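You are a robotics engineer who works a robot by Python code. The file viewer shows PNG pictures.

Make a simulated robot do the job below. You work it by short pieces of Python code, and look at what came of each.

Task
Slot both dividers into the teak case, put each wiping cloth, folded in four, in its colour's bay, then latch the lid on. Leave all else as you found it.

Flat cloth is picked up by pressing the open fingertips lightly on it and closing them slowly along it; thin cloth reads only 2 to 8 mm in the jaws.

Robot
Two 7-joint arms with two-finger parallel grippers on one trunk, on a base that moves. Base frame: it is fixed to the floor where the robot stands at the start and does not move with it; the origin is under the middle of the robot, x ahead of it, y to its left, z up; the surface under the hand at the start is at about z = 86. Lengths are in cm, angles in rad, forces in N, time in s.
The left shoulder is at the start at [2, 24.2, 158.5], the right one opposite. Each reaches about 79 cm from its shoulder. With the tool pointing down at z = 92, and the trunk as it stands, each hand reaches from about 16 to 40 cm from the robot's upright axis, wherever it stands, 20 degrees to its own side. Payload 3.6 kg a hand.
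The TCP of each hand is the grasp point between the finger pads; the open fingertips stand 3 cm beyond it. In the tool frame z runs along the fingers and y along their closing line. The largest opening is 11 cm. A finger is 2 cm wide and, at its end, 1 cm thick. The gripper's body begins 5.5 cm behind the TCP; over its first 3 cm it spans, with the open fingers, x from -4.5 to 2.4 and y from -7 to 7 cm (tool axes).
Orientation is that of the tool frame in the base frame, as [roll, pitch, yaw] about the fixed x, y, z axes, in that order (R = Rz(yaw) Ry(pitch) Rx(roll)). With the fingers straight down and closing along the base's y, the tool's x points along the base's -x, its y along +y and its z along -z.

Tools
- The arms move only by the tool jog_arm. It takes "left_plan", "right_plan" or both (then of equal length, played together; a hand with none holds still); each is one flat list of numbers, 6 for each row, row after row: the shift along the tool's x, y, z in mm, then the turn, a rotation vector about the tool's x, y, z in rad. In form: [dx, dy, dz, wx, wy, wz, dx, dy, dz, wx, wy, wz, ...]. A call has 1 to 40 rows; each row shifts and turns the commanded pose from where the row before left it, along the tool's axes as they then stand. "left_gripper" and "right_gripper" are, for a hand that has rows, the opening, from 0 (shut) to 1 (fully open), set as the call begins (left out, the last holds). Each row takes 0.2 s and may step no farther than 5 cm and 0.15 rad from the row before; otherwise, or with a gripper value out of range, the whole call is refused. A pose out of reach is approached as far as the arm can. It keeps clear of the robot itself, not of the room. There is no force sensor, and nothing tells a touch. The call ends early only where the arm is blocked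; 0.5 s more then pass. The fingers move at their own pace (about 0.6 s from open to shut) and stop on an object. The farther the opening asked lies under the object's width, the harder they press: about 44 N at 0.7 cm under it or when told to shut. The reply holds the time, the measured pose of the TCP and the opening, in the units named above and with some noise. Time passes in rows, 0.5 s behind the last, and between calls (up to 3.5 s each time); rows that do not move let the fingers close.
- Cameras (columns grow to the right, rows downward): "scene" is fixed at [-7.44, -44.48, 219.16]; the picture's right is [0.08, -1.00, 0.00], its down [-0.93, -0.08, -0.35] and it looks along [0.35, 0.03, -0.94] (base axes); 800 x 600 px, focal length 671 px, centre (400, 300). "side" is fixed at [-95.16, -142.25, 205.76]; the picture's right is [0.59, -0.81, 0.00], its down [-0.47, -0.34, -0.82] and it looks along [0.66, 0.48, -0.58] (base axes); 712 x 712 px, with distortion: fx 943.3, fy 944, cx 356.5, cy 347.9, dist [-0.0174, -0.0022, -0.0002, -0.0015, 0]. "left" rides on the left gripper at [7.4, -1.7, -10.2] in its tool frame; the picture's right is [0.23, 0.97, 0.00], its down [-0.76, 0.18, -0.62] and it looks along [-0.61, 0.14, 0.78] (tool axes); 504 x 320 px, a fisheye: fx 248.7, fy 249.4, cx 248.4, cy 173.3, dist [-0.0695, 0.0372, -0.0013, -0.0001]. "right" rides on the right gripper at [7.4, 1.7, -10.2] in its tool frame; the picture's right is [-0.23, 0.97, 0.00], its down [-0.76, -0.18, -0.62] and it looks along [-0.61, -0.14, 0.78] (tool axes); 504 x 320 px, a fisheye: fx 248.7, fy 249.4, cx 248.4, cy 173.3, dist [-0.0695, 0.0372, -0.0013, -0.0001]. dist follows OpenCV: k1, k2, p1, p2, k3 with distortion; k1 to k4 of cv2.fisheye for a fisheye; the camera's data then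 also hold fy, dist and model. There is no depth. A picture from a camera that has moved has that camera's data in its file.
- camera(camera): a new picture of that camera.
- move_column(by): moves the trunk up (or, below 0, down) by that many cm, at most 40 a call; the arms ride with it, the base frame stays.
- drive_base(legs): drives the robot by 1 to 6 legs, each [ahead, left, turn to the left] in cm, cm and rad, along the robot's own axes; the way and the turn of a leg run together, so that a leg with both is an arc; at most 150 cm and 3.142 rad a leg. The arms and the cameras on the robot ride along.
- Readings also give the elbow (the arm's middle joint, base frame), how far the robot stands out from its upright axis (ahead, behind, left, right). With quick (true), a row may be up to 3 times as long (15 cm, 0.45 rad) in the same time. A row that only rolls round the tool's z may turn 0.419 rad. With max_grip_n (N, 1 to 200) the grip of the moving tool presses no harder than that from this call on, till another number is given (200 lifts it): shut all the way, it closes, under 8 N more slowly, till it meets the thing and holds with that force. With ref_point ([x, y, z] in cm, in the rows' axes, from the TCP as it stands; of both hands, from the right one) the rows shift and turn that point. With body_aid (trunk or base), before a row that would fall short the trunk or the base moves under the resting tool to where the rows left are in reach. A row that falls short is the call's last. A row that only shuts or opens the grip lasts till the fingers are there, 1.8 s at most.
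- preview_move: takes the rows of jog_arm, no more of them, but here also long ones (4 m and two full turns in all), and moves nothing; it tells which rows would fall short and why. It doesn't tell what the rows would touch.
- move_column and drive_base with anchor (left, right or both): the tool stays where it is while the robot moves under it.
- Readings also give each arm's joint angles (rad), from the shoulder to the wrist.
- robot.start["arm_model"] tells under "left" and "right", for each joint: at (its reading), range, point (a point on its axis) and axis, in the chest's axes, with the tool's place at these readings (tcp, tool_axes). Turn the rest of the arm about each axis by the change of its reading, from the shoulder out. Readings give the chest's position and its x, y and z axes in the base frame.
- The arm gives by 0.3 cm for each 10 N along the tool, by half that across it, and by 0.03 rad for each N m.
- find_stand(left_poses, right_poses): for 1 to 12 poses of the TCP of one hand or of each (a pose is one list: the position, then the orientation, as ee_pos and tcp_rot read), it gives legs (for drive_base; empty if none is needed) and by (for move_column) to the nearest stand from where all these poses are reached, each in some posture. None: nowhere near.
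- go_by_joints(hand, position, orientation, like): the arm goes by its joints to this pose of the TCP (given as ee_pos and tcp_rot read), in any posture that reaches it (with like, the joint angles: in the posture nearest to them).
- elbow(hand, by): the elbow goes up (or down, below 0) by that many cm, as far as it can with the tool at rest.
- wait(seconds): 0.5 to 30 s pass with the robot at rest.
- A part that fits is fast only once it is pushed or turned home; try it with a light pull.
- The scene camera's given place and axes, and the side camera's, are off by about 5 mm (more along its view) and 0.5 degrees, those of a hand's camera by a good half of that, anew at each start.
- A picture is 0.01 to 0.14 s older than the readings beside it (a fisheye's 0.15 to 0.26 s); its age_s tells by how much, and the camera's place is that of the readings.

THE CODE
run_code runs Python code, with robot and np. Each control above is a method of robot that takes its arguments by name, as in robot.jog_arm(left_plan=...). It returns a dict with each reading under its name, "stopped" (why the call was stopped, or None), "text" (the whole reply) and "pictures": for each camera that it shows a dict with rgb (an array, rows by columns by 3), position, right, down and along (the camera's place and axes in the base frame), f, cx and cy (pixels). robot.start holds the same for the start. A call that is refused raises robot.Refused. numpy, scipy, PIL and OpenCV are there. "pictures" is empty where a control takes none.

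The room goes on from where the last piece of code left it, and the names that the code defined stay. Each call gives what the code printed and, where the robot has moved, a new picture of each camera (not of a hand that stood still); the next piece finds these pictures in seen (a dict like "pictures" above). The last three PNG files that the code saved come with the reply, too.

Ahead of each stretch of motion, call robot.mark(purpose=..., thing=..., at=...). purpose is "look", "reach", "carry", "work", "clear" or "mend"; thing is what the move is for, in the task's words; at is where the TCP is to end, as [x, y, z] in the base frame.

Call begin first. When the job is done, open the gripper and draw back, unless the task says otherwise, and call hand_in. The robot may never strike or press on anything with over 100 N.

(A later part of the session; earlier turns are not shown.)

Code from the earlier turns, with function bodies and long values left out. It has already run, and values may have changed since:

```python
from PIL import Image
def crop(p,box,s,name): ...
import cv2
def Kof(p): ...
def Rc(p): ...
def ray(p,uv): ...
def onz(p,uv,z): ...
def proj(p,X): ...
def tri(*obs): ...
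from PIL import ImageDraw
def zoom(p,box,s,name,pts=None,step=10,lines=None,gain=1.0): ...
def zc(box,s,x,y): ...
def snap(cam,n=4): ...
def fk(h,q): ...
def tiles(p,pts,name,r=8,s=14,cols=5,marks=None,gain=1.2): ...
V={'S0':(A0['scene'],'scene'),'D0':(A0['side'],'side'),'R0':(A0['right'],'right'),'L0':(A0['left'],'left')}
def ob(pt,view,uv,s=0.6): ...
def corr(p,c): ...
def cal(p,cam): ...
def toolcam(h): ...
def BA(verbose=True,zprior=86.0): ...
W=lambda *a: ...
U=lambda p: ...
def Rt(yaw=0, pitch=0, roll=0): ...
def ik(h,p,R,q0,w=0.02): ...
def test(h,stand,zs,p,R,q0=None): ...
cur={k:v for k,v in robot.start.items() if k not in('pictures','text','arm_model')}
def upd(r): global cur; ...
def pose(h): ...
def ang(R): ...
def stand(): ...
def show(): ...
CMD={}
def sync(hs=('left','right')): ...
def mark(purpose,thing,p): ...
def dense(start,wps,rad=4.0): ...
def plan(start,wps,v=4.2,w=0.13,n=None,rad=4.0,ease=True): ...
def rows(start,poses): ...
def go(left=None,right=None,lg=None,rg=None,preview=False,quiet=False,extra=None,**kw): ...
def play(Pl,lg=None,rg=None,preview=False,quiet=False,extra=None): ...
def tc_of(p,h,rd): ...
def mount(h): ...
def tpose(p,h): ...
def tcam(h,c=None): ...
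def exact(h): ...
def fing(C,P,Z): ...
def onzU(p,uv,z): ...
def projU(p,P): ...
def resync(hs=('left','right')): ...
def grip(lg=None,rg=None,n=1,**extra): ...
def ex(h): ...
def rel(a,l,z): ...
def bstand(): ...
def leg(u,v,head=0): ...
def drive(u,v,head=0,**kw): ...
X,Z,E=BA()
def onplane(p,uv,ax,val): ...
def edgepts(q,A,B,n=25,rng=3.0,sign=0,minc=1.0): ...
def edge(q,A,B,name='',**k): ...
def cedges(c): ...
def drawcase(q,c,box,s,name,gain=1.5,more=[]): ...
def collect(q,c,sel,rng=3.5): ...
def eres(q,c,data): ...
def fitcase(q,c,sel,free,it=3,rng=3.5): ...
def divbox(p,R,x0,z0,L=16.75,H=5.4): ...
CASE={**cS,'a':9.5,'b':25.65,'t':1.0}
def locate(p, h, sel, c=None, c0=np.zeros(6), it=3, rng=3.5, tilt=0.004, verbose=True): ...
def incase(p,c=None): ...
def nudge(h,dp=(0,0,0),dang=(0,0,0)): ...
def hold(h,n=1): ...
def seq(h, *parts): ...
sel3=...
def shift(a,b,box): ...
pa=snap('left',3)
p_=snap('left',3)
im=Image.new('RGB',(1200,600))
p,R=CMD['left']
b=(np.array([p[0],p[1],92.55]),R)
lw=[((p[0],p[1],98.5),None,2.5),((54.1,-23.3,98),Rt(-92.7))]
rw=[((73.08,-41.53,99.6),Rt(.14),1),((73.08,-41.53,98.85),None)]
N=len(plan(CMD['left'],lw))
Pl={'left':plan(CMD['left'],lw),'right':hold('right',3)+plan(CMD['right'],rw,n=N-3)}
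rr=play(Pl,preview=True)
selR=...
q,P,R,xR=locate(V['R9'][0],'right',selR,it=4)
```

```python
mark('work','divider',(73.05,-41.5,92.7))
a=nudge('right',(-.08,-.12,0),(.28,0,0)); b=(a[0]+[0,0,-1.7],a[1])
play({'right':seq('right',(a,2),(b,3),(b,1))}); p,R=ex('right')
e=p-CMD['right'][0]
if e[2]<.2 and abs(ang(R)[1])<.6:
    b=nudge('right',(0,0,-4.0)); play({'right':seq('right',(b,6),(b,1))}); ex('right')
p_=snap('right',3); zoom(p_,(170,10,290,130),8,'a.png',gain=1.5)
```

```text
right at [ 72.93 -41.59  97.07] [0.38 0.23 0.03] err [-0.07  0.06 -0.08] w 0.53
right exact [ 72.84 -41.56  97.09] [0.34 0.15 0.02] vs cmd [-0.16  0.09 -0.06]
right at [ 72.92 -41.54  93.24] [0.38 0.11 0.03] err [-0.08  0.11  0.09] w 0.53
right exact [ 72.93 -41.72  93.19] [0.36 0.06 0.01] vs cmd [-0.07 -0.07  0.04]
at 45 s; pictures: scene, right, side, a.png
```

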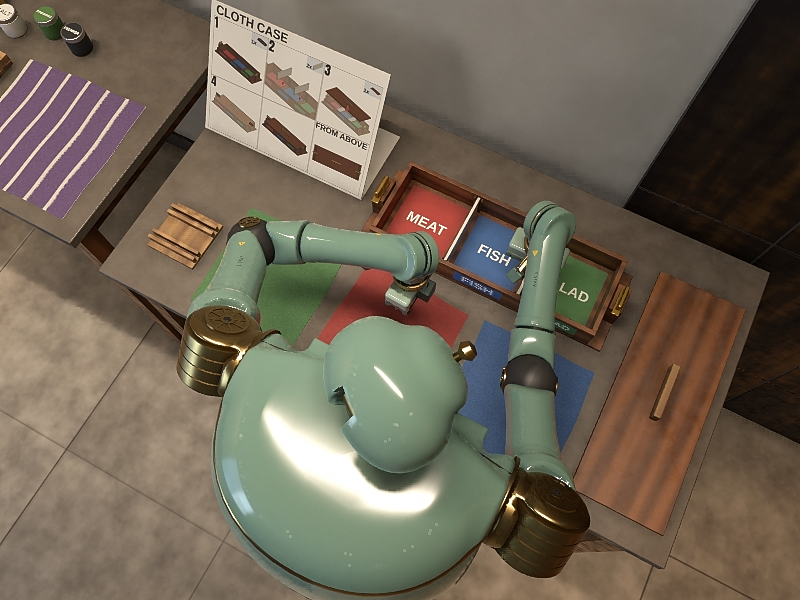

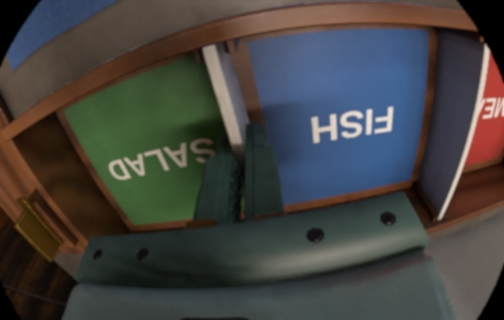

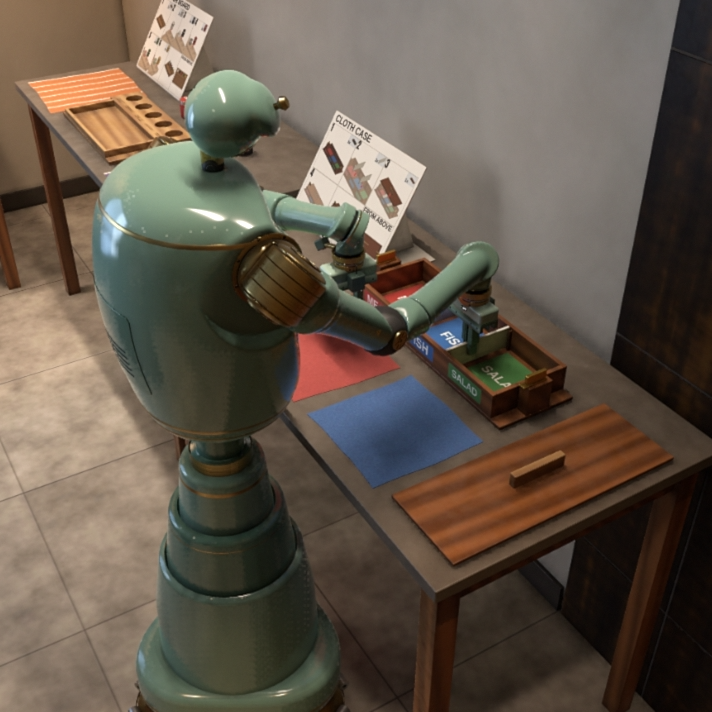

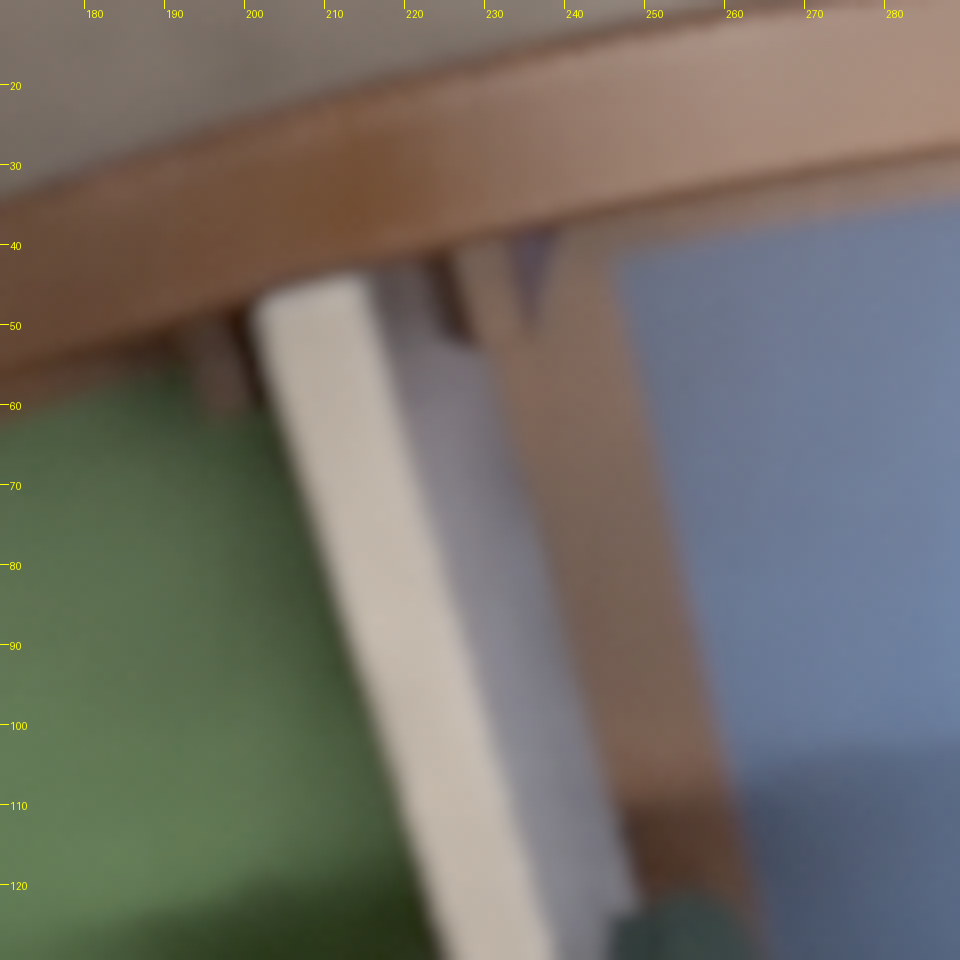

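```python
b=nudge('right',(0.05,0.03,-1.05)); play({'right':seq('right',(b,3),(b,1))}); p,R=ex('right'); zstopR=p[2]
V['R10']=(snap('right',3),'right')
mark('clear','divider',(54.1,-42.5,98))
b=(np.r_[CMD['right'][0][:2],p[2]],CMD['right'][1]); play({'right':seq('right',(b,1),(b,1))},rg=3.0)
p=CMD['right'][0]
rw=[((p[0],p[1],98.5),None,2.5),((54.1,-42.3,98),Rt(87.3))]
rr=go(right=rw,preview=True)
if 'every row' in rr['text']: go(right=rw)
show()
def rect(q,u0,u1,v0,v1,z,s=20,gain=1.3,grid=5):
    us=np.arange(u1,u0,-1/s); vs=np.arange(v1,v0,-1/s); UU,VV=np.meshgrid(us,vs,indexing='ij')
    uv=projU(q,np.c_[UU.ravel(),VV.ravel(),np.full(UU.size,z)]).astype(np.float32).reshape(UU.shape+(2,))
    a=cv2.remap(q['rgb'],uv[...,0],uv[...,1],cv2.INTER_CUBIC); im=Image.fromarray((255*(a/255.)**(1/gain)).astype(np.uint8)); d=ImageDraw.Draw(im)
    if grid:
        for u in range(int(np.ceil(u0/grid))*grid,int(u1)+1,grid):
            d.text((2,(u1-u)*s-5),str(u),fill='yellow')
            for v in range(int(np.ceil(v0/grid))*grid,int(v1)+1,grid):
                x,y=(v1-v)*s,(u1-u)*s; d.line([(x-3,y),(x+3,y)],fill='yellow'); d.line([(x,y-3),(x,y+3)],fill='yellow')
        for v in range(int(np.ceil(v0/grid))*grid,int(v1)+1,grid): d.text(((v1-v)*s-8,2),str(v),fill='yellow')
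    return im
rect(cal(*V['S2']),31,65,-66,23,85.88,s=15).save('a.png')
rect(cal(*V['R0']),31,65,-38,23,85.88,s=20).save('b.png')
```

```text
right at [ 72.98 -41.62  92.47] [ 0.49 -0.11  0.03] err [-0.07  0.    0.37] w 0.53
right exact [ 73.03 -41.47  92.67] [ 0.43 -0.11  0.08] vs cmd [-0.02  0.15  0.57]
right at [ 72.95 -41.59  92.68] [ 0.49 -0.11  0.03] err [-0.1   0.03  0.01] w 3.0
14 rows: every row is in reach
right at [ 53.88 -42.28  98.05] [87.42  0.17  0.21] err [-0.22  0.02  0.05] w 3.0
left [ 53.98 -23.26  98.01] [-92.61  -0.06  -0.09] w 3.01 q [ 0.89  0.51 -1.2   2.02  1.79 -2.25  0.52] elb [ 44.96   3.66 112.16]
right [ 53.88 -42.28  98.05] [87.42  0.17  0.21] w 3.0 q [ 0.66  0.35 -0.93  2.    2.75  2.69  1.62] elb [ 40.95 -65.71 106.74]
chest [ 20.78 -33.36 130.76] head -0.40 t 50.1
at 50 s; pictures: scene, right, side, a.png, b.png
```

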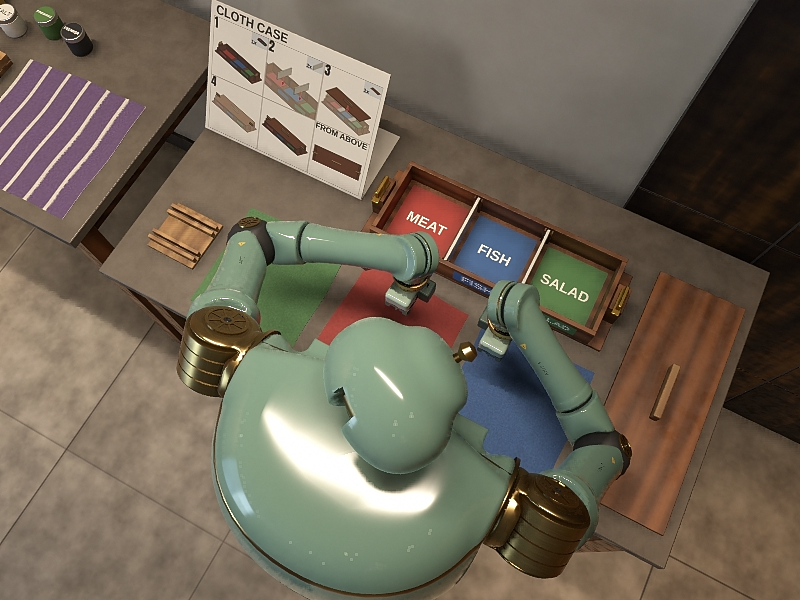

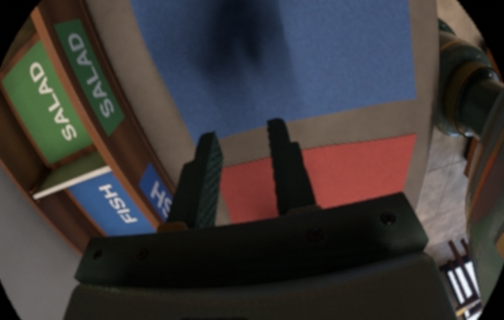

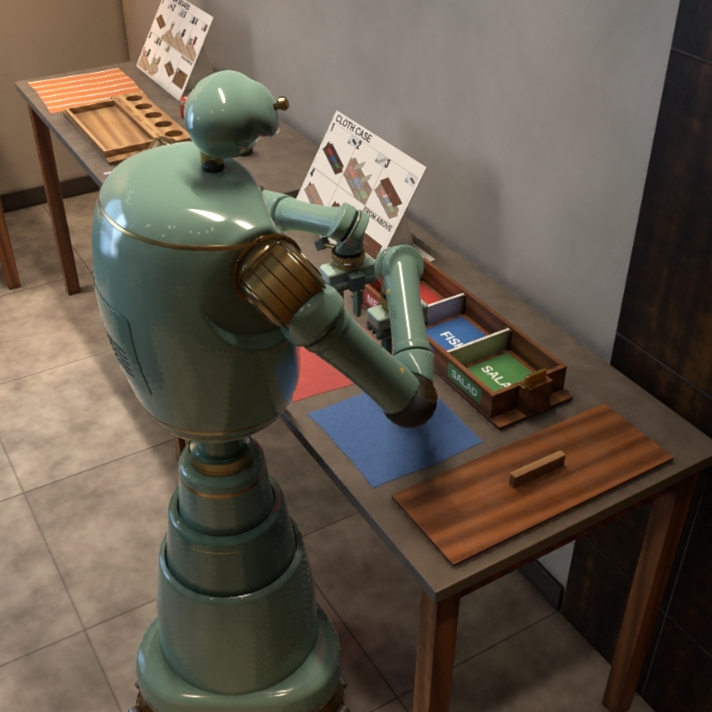

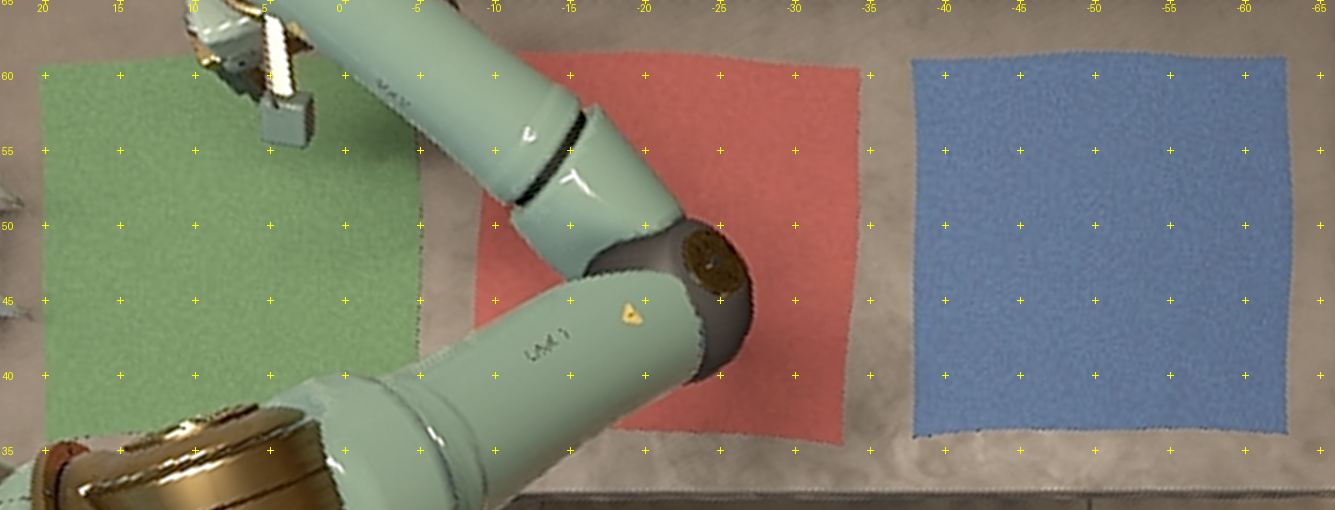

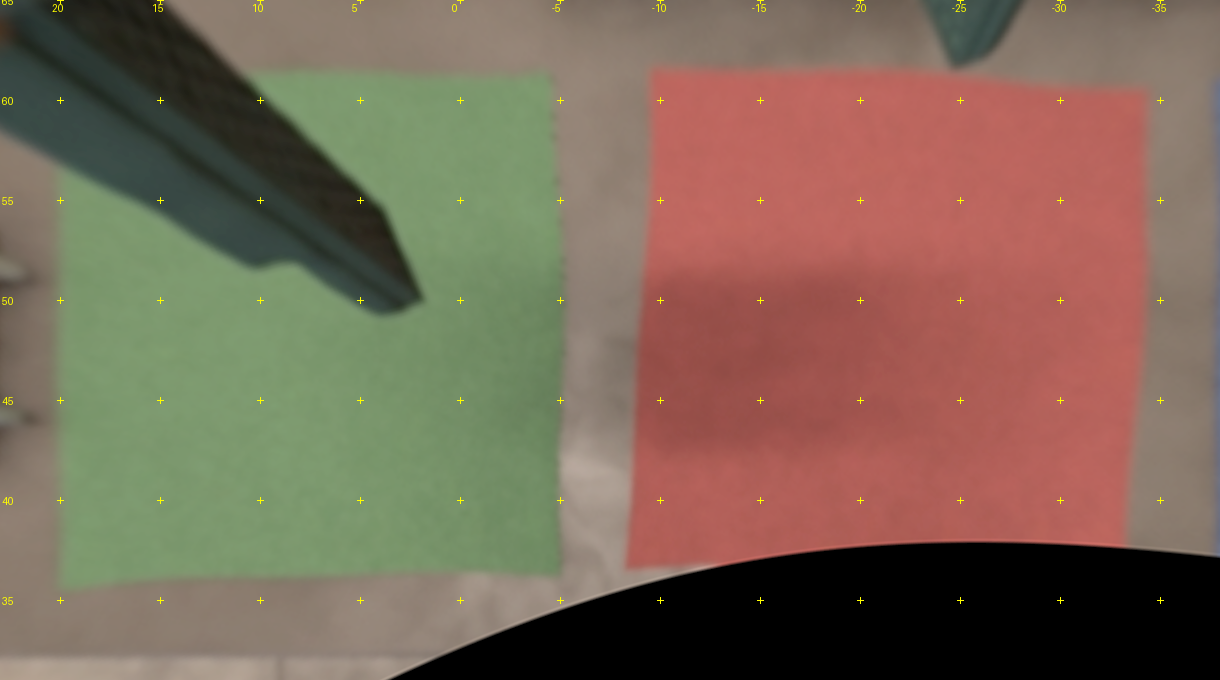

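```python
import matplotlib; matplotlib.use('Agg')
```

```text
Traceback (most recent call last):
  File "code47", line 2, in <module>
    import matplotlib; matplotlib.use('Agg')
    ^^^^^^^^^^^^^^^^^
ModuleNotFoundError: No module named 'matplotlib'
at 50 s; pictures: none, as the robot has not moved
```

```python
def trace(q,A,B,n=90,rng=9):
    e=edgepts(q,A,B,n=n,rng=rng); return onzU(q,e,A[2])
zc_=85.88
T=[(trace(cal(*V['R7']),(61.3,-38.3,zc_),(61.3,-62.3,zc_)),0),(trace(cal(*V['L5']),(61.6,-9.8,zc_),(60.7,-34,zc_)),0),(trace(cal(*V['R2']),(61.6,-9.8,zc_),(60.7,-34,zc_)),0),(trace(cal(*V['R0']),(60,-34.3,zc_),(36,-33.3,zc_),rng=6),1),(trace(cal(*V['R0']),(35.9,19.5,zc_),(36.3,-4.7,zc_),rng=6),0)]
im=Image.new('RGB',(1250,1000),'white'); d=ImageDraw.Draw(im)
for i,(P,ax) in enumerate(T):
    s=P[:,1-ax]; y=P[:,ax]; y=y-np.median(y); s=s-s.min()
    for a,b in zip(s,y): x_,y_=20+a*48,100+200*i-b*130; d.ellipse([x_-2,y_-2,x_+2,y_+2],fill='black')
for k in range(26): d.line([(20+k*48,0),(20+k*48,1000)],fill=(220,220,220)); d.text((22+k*48,0),str(k),fill='red')
im.save('a.png')
```

```text
at 50 s; pictures: a.png
```

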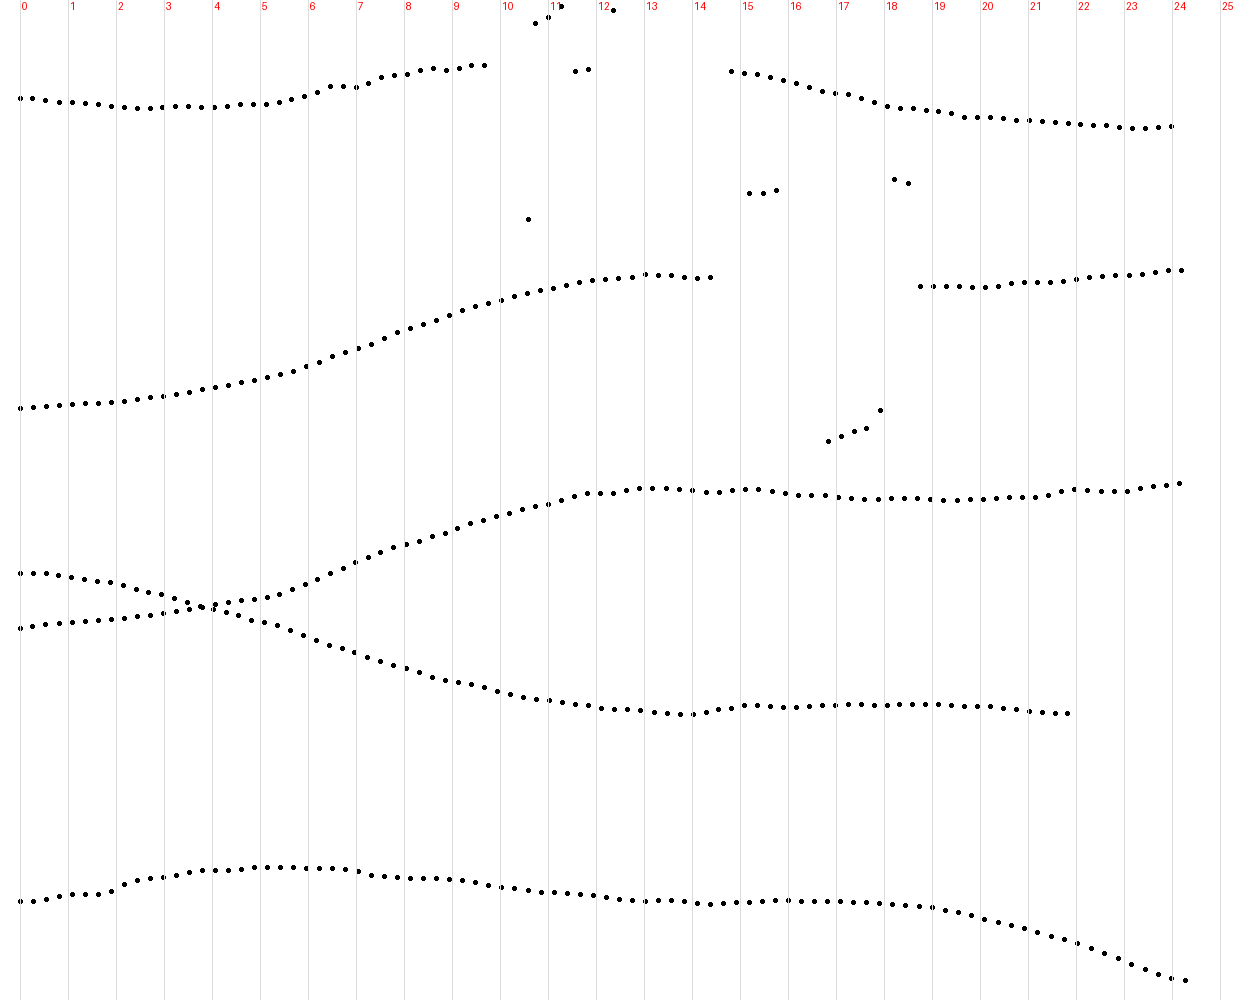

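```python
mark('reach','red wiping cloth',(49.0,-12.0,88.8))
r=drive(13,-21.5)
def go2(left=None,right=None,settle=1,lg=None,rg=None,check=True,extra=None,**kw):
    Wp={h:w for h,w in(('left',left),('right',right)) if w is not None}; n0=kw.pop('n',0)
    N=max([len(plan(CMD[h],w,**kw)) for h,w in Wp.items()]+[n0]); Pl={h:plan(CMD[h],w,n=N,**kw) for h,w in Wp.items()}
    for h in Pl: Pl[h]+=[Pl[h][-1]]*settle
    if check:
        t=robot.preview_move(**{h+'_plan':rows(CMD[h],Pl[h]) for h in Pl})['text']
        if 'every row' not in t: print(t); raise RuntimeError('not in reach')
    play(Pl,lg,rg,extra=extra,quiet=True)
    for h in Pl: ex(h); print('   width',cur[h+'_width'])
go2(left=[((49.0,-12.0,89.5),Rt(-92.7))],right=[((48.1,-31.2,89.5),Rt(87.3))],lg=5,rg=5,v=3,settle=2)
V['L10']=(snap('left'),'left'); V['R11']=(snap('right'),'right')
def both(name='a.png',s=2.4,gain=1.4,n=2,box=(0,0,504,240)):
    a,b=snap('left',n),snap('right',n); A=zoom(a,box,s,None,step=0,gain=gain); B=zoom(b,box,s,None,step=0,gain=gain)
    im=Image.new('RGB',(A.width,A.height*2+4)); im.paste(A,(0,0)); im.paste(B,(0,A.height+4)); im.save(name); return cal(a,'left'),cal(b,'right')
qa,qb=both()
```

```text
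left [ 48.34 -11.26  97.94] [-92.15  -0.06  -0.15] w 3.01 q [ 0.9   0.51 -1.2   2.02  1.79 -2.25  0.52] elb [ 39.08  15.75 112.05]
right [ 48.56 -30.03  98.04] [87.82  0.06  0.21] w 3.0 q [ 0.66  0.35 -0.93  2.    2.75  2.69  1.62] elb [ 35.6  -53.93 106.52]
chest [ 15.31 -21.33 130.73] head 0.03 t 51.9
base [ 12.87 -21.53]
left exact [ 49.12 -11.95  89.36] [-92.62  -0.09   0.07] vs cmd [ 0.12  0.05 -0.14]
   width 5.02
right exact [ 48.24 -31.06  89.55] [87.24  0.17 -0.32] vs cmd [0.14 0.14 0.05]
   width 5.0
at 54 s; pictures: scene, right, left, side, a.png
```

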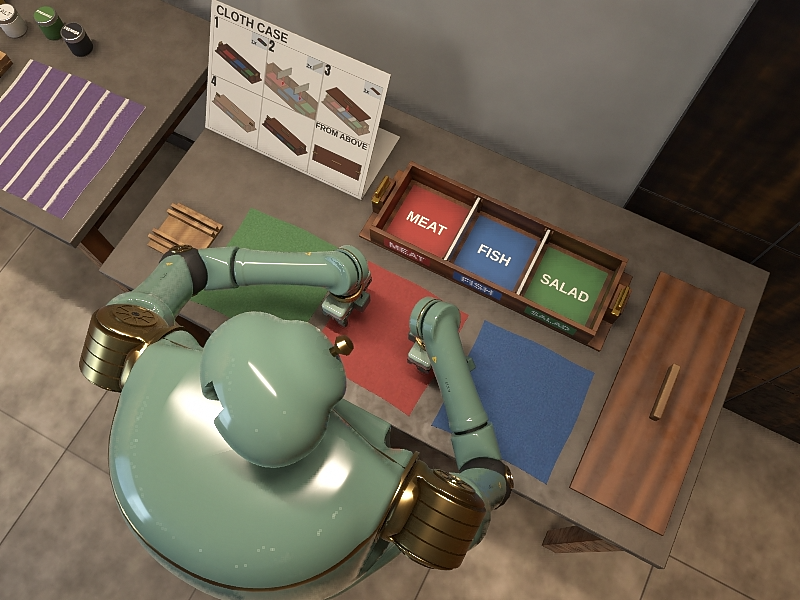

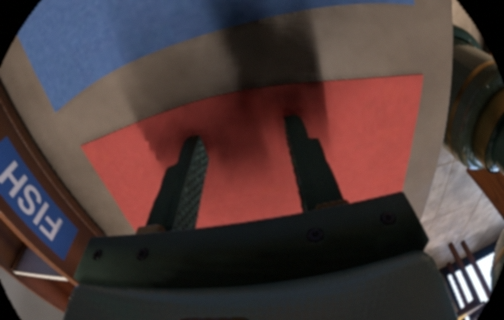

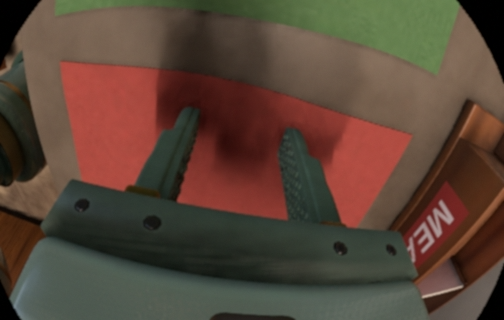

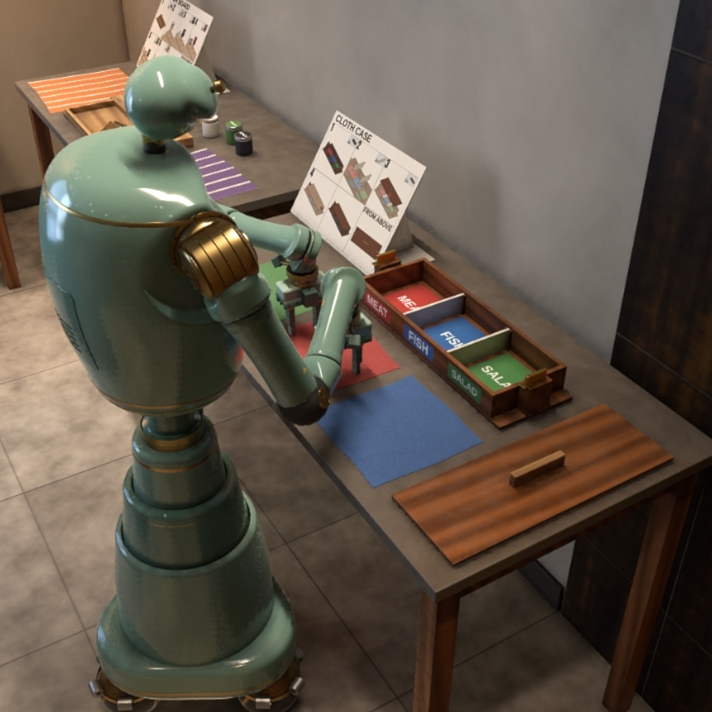

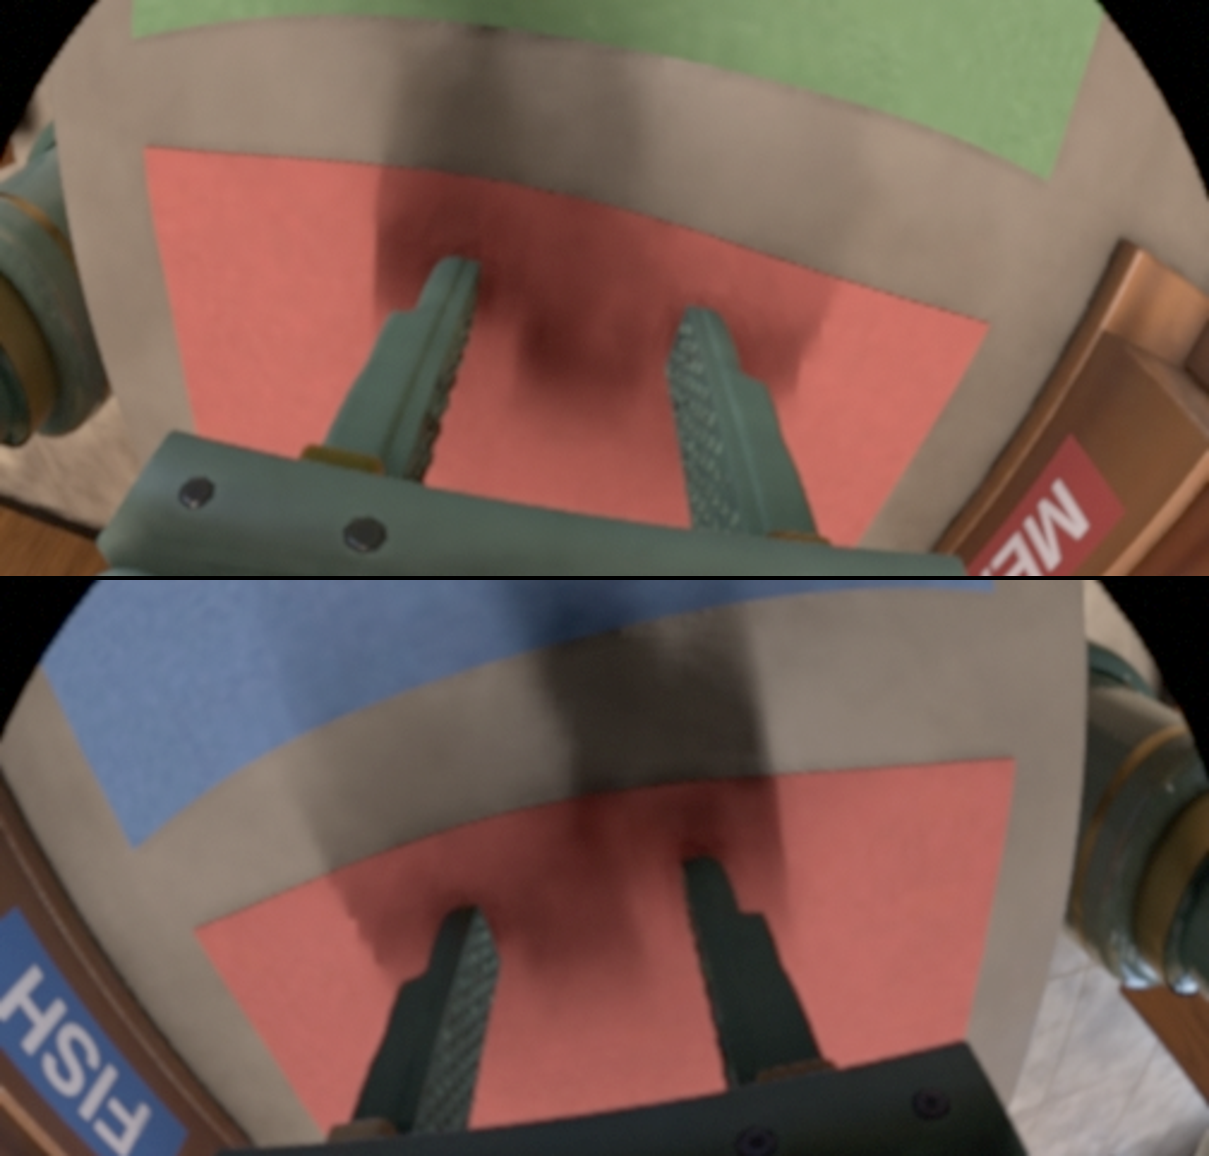

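```python
bb=((0,0),2.4)
for q,uvs,nm in((qa,[(143,146),(992,323)],('rNL','rFL')),(qb,[(1016,757-580),(193,930-580)],('rNR','rFR'))):
    for z in(85.6,85.9,86.2):
        P=onzU(q,[zc(*bb,*uv) for uv in uvs],z); print(z,P[0],P[1],np.linalg.norm(P[0]-P[1]).round(2),P.mean(0))
    print(U(X[nm[0]]),U(X[nm[1]]),np.linalg.norm(X[nm[0]]-X[nm[1]]))
```

```text
85.6 [36.09 -8.39 85.6 ] [61.66 -9.64 85.6 ] 25.6 [48.88 -9.02 85.6 ]
85.9 [36.36 -8.31 85.9 ] [61.36 -9.54 85.9 ] 25.03 [48.86 -8.93 85.9 ]
86.2 [36.63 -8.24 86.2 ] [61.06 -9.43 86.2 ] 24.46 [48.85 -8.83 86.2 ]
[36.54 -8.17 85.87] [61.65 -9.37 85.88] 25.13601765678801
85.6 [ 35.07 -32.77  85.6 ] [ 60.9  -34.02  85.6 ] 25.86 [ 47.99 -33.4   85.6 ]
85.9 [ 35.31 -32.89  85.9 ] [ 60.58 -34.12  85.9 ] 25.3 [ 47.95 -33.5   85.9 ]
86.2 [ 35.54 -33.01  86.2 ] [ 60.26 -34.21  86.2 ] 24.75 [ 47.9  -33.61  86.2 ]
[ 35.36 -33.19  85.88] [ 60.6  -34.3   85.88] 25.26529530983773
at 54 s; pictures: none, as the robot has not moved
```

```python
mark('work','red wiping cloth',(48.9,-12.0,88.8))
go2(left=[((48.8,-12.0,88.85),None)],right=[((47.9,-30.9,88.7),None)],n=2,settle=1)
qa,qb=both(box=(120,40,380,200),s=3.5)
```

```text
left exact [ 49.01 -12.03  89.14] [-92.68  -0.02  -0.11] vs cmd [ 0.21 -0.03  0.29]
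   width 4.99
right exact [ 47.98 -30.97  89.22] [87.18  0.05  0.03] vs cmd [ 0.08 -0.07  0.52]
   width 5.0
at 54 s; pictures: scene, right, side, a.png
```

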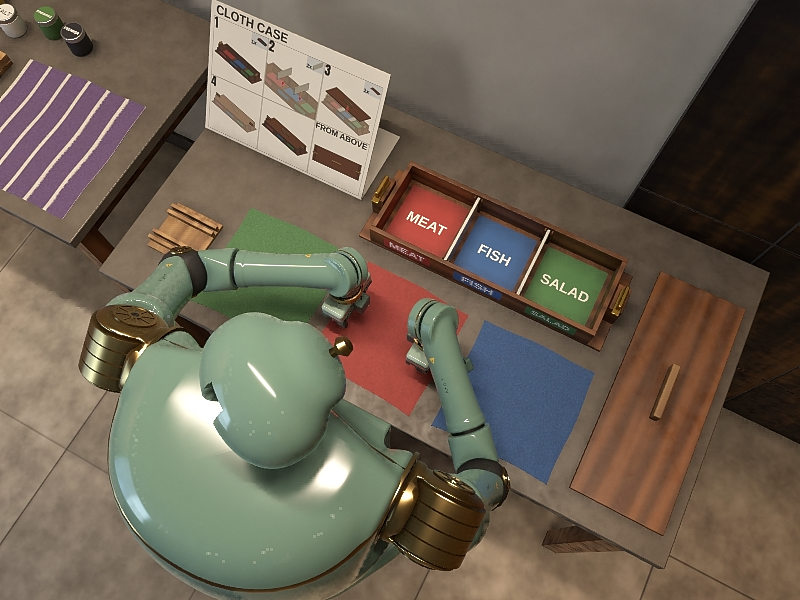

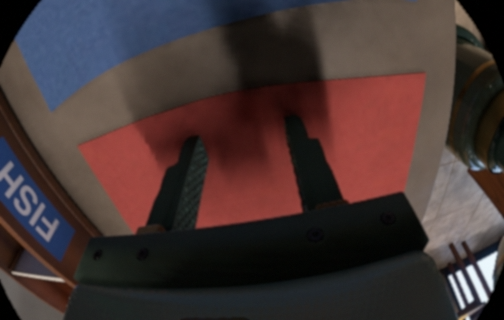

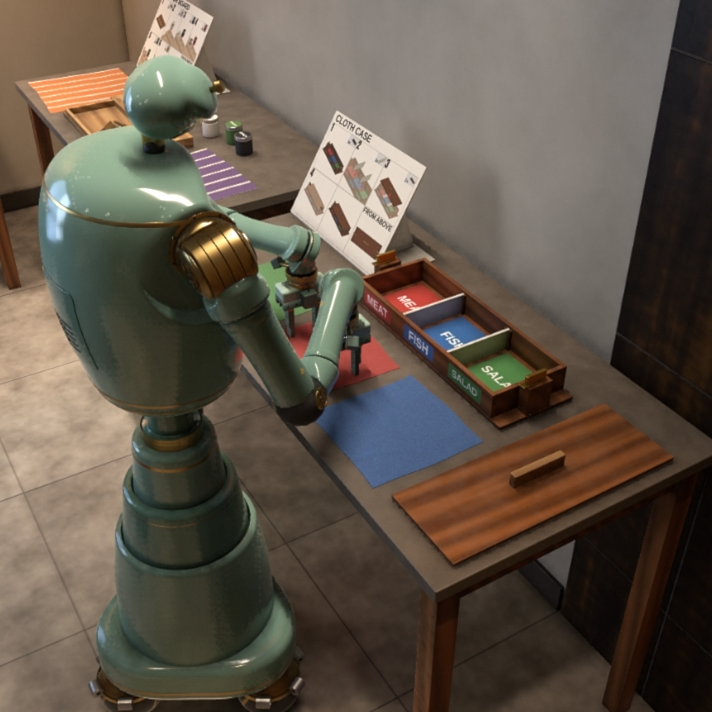

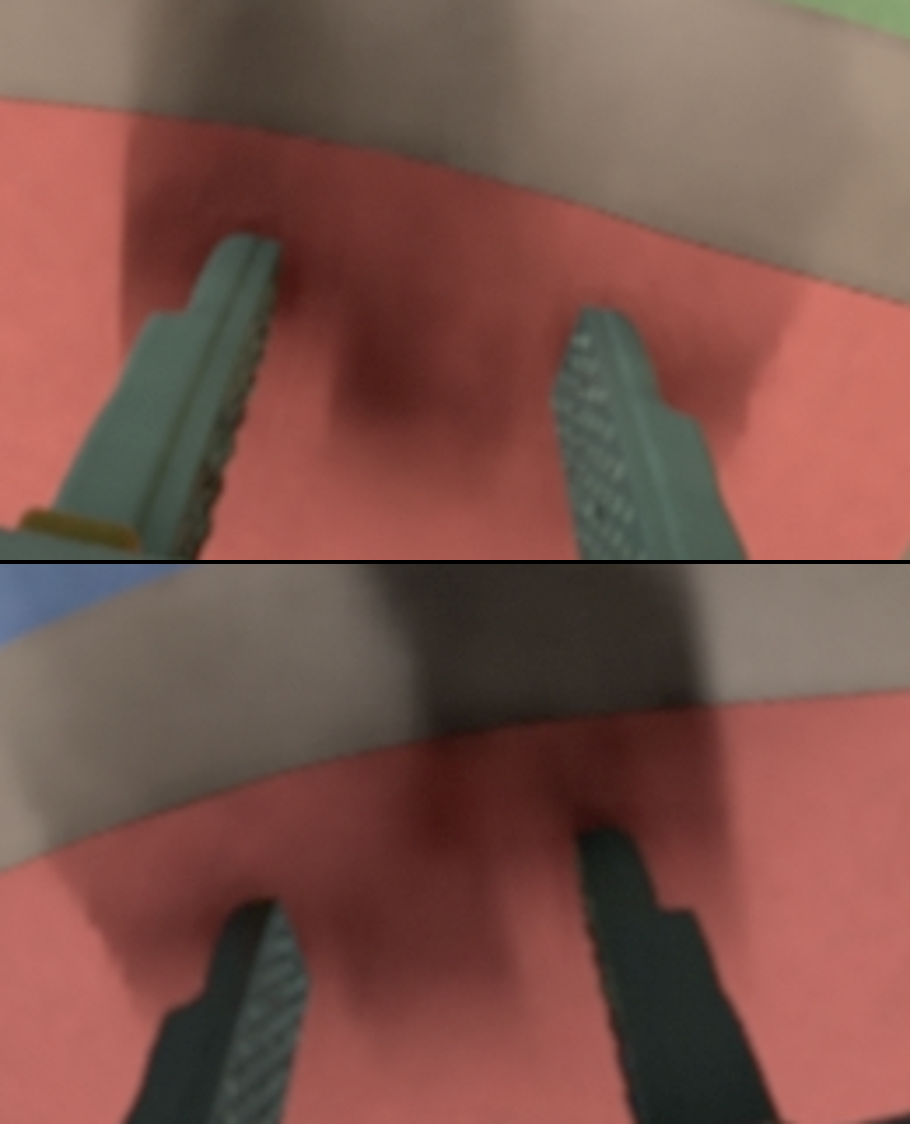

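```python
Pl={'left':[nudge('left',(0,0,.22))],'right':[nudge('right',(0,0,.26))]}
play(Pl,quiet=True)
for w in(4.2,3.4,2.6): play({h:hold(h) for h in('left','right')},lg=w,rg=w,quiet=True)
ex('left');ex('right'); print(cur['left_width'],cur['right_width'])
qa,qb=both()
```

```text
left exact [ 48.9  -12.02  89.15] [-92.68  -0.14  -0.06] vs cmd [ 0.1  -0.02  0.08]
right exact [ 47.97 -30.84  89.09] [87.09  0.02 -0.22] vs cmd [0.07 0.06 0.13]
2.41 2.38
at 58 s; pictures: scene, right, left, side, a.png
```

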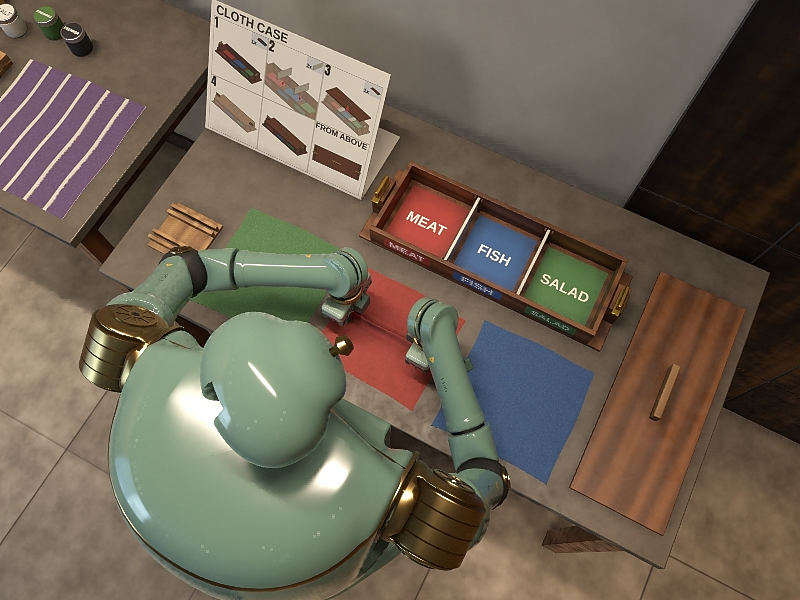

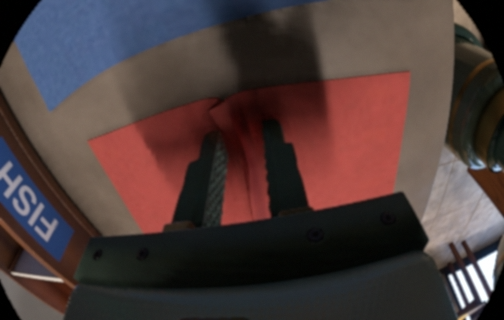

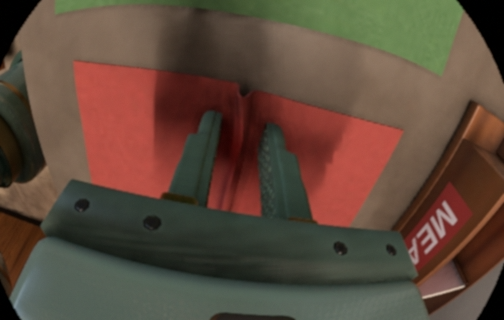

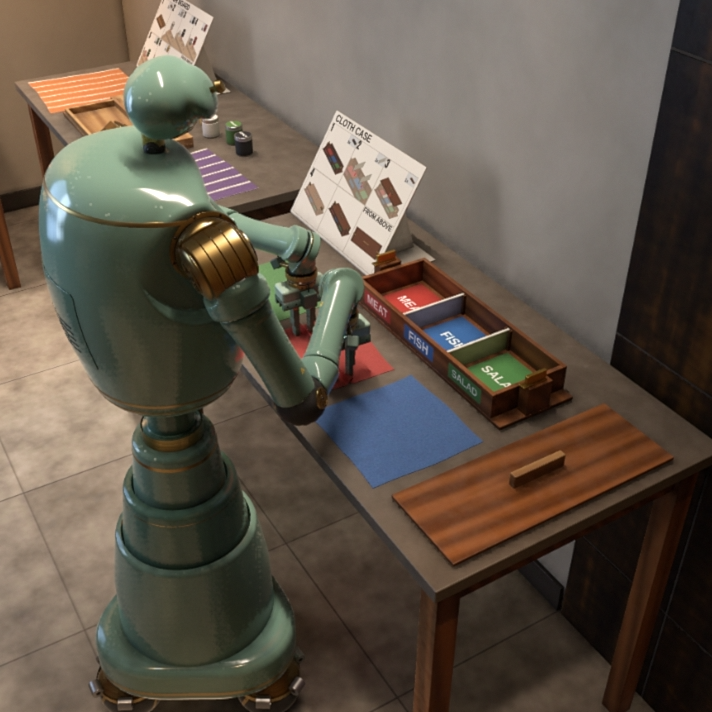

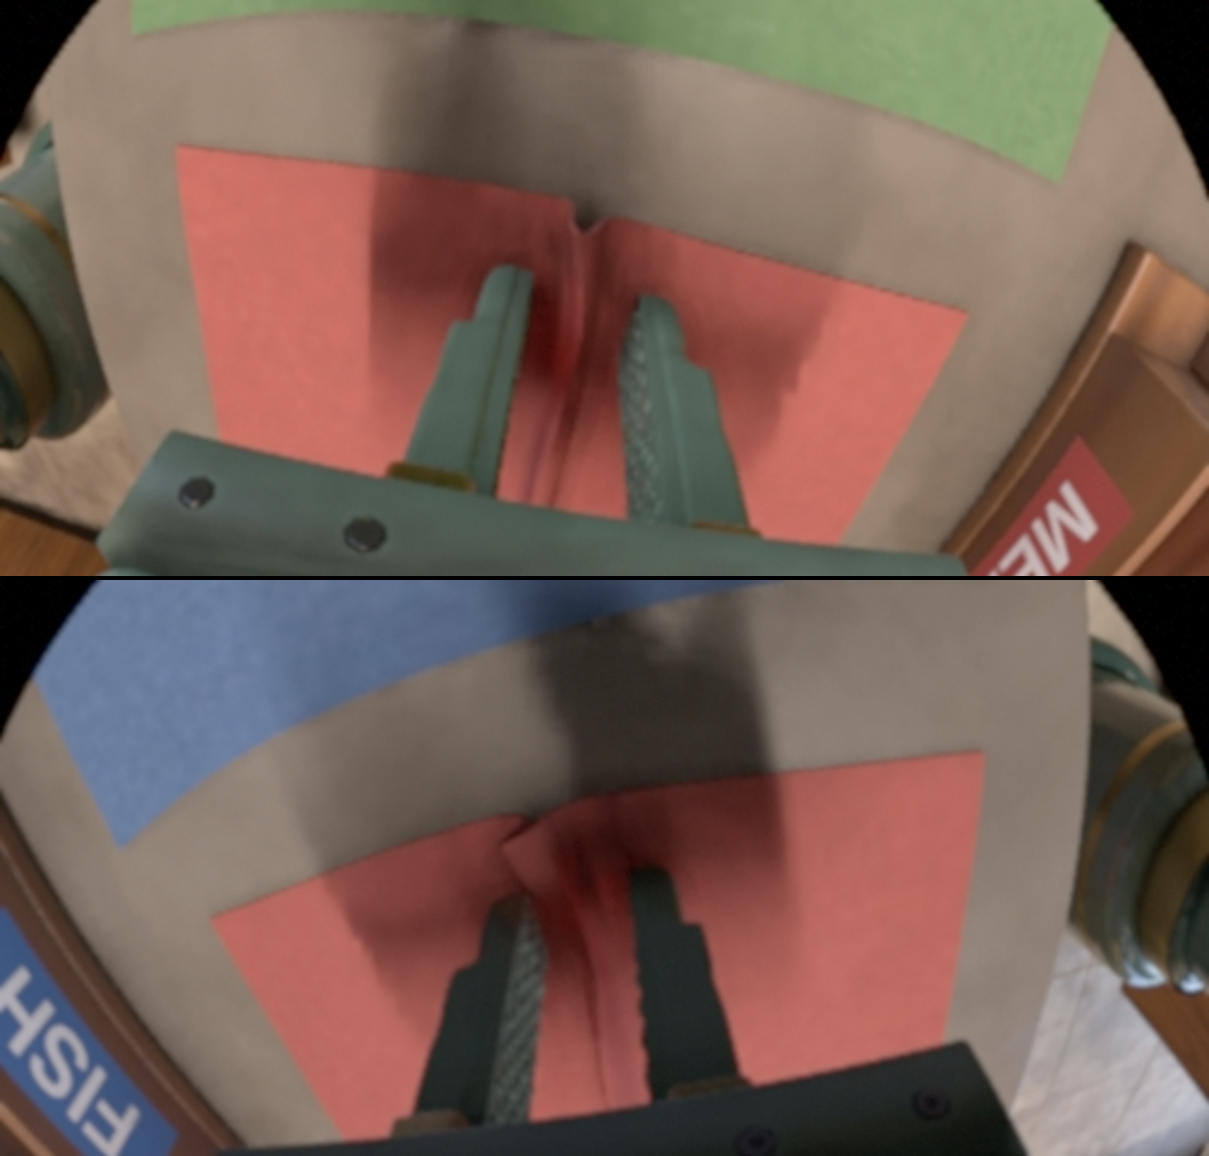

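```python
for w in(1.5,0): play({h:hold(h) for h in('left','right')},lg=w,rg=w,quiet=True)
ex('left');ex('right'); print(cur['left_width'],cur['right_width'])
qa,qb=both()
for roll in(25,35):
    lw=[((56,-12.3,101.5),None,3),((61,-12.6,101.5),None,2),((49.5,-12,91.5),Rt(-92.7,0,-roll))]
    rw=[((55.1,-31.2,101.5),None,3),((60.1,-31.5,101.5),None,2),((48.6,-30.9,91.5),Rt(87.3,0,roll))]
    print(Rt(-92.7,0,-roll)[:,2],Rt(87.3,0,roll)[:,2])
    go(left=lw,right=rw,preview=True,v=2)
```

```text
left exact [ 48.93 -12.02  89.15] [-92.71  -0.1   -0.04] vs cmd [ 0.13 -0.02  0.08]
right exact [ 47.99 -30.87  89.1 ] [86.92  0.01 -0.1 ] vs cmd [0.09 0.03 0.14]
0.2 0.54
[ 0.42 -0.02 -0.91] [ 0.42 -0.02 -0.91]
18 rows: every row is in reach
[ 0.57 -0.03 -0.82] [ 0.57 -0.03 -0.82]
18 rows: every row is in reach
at 64 s; pictures: scene, right, left, side, a.png
```

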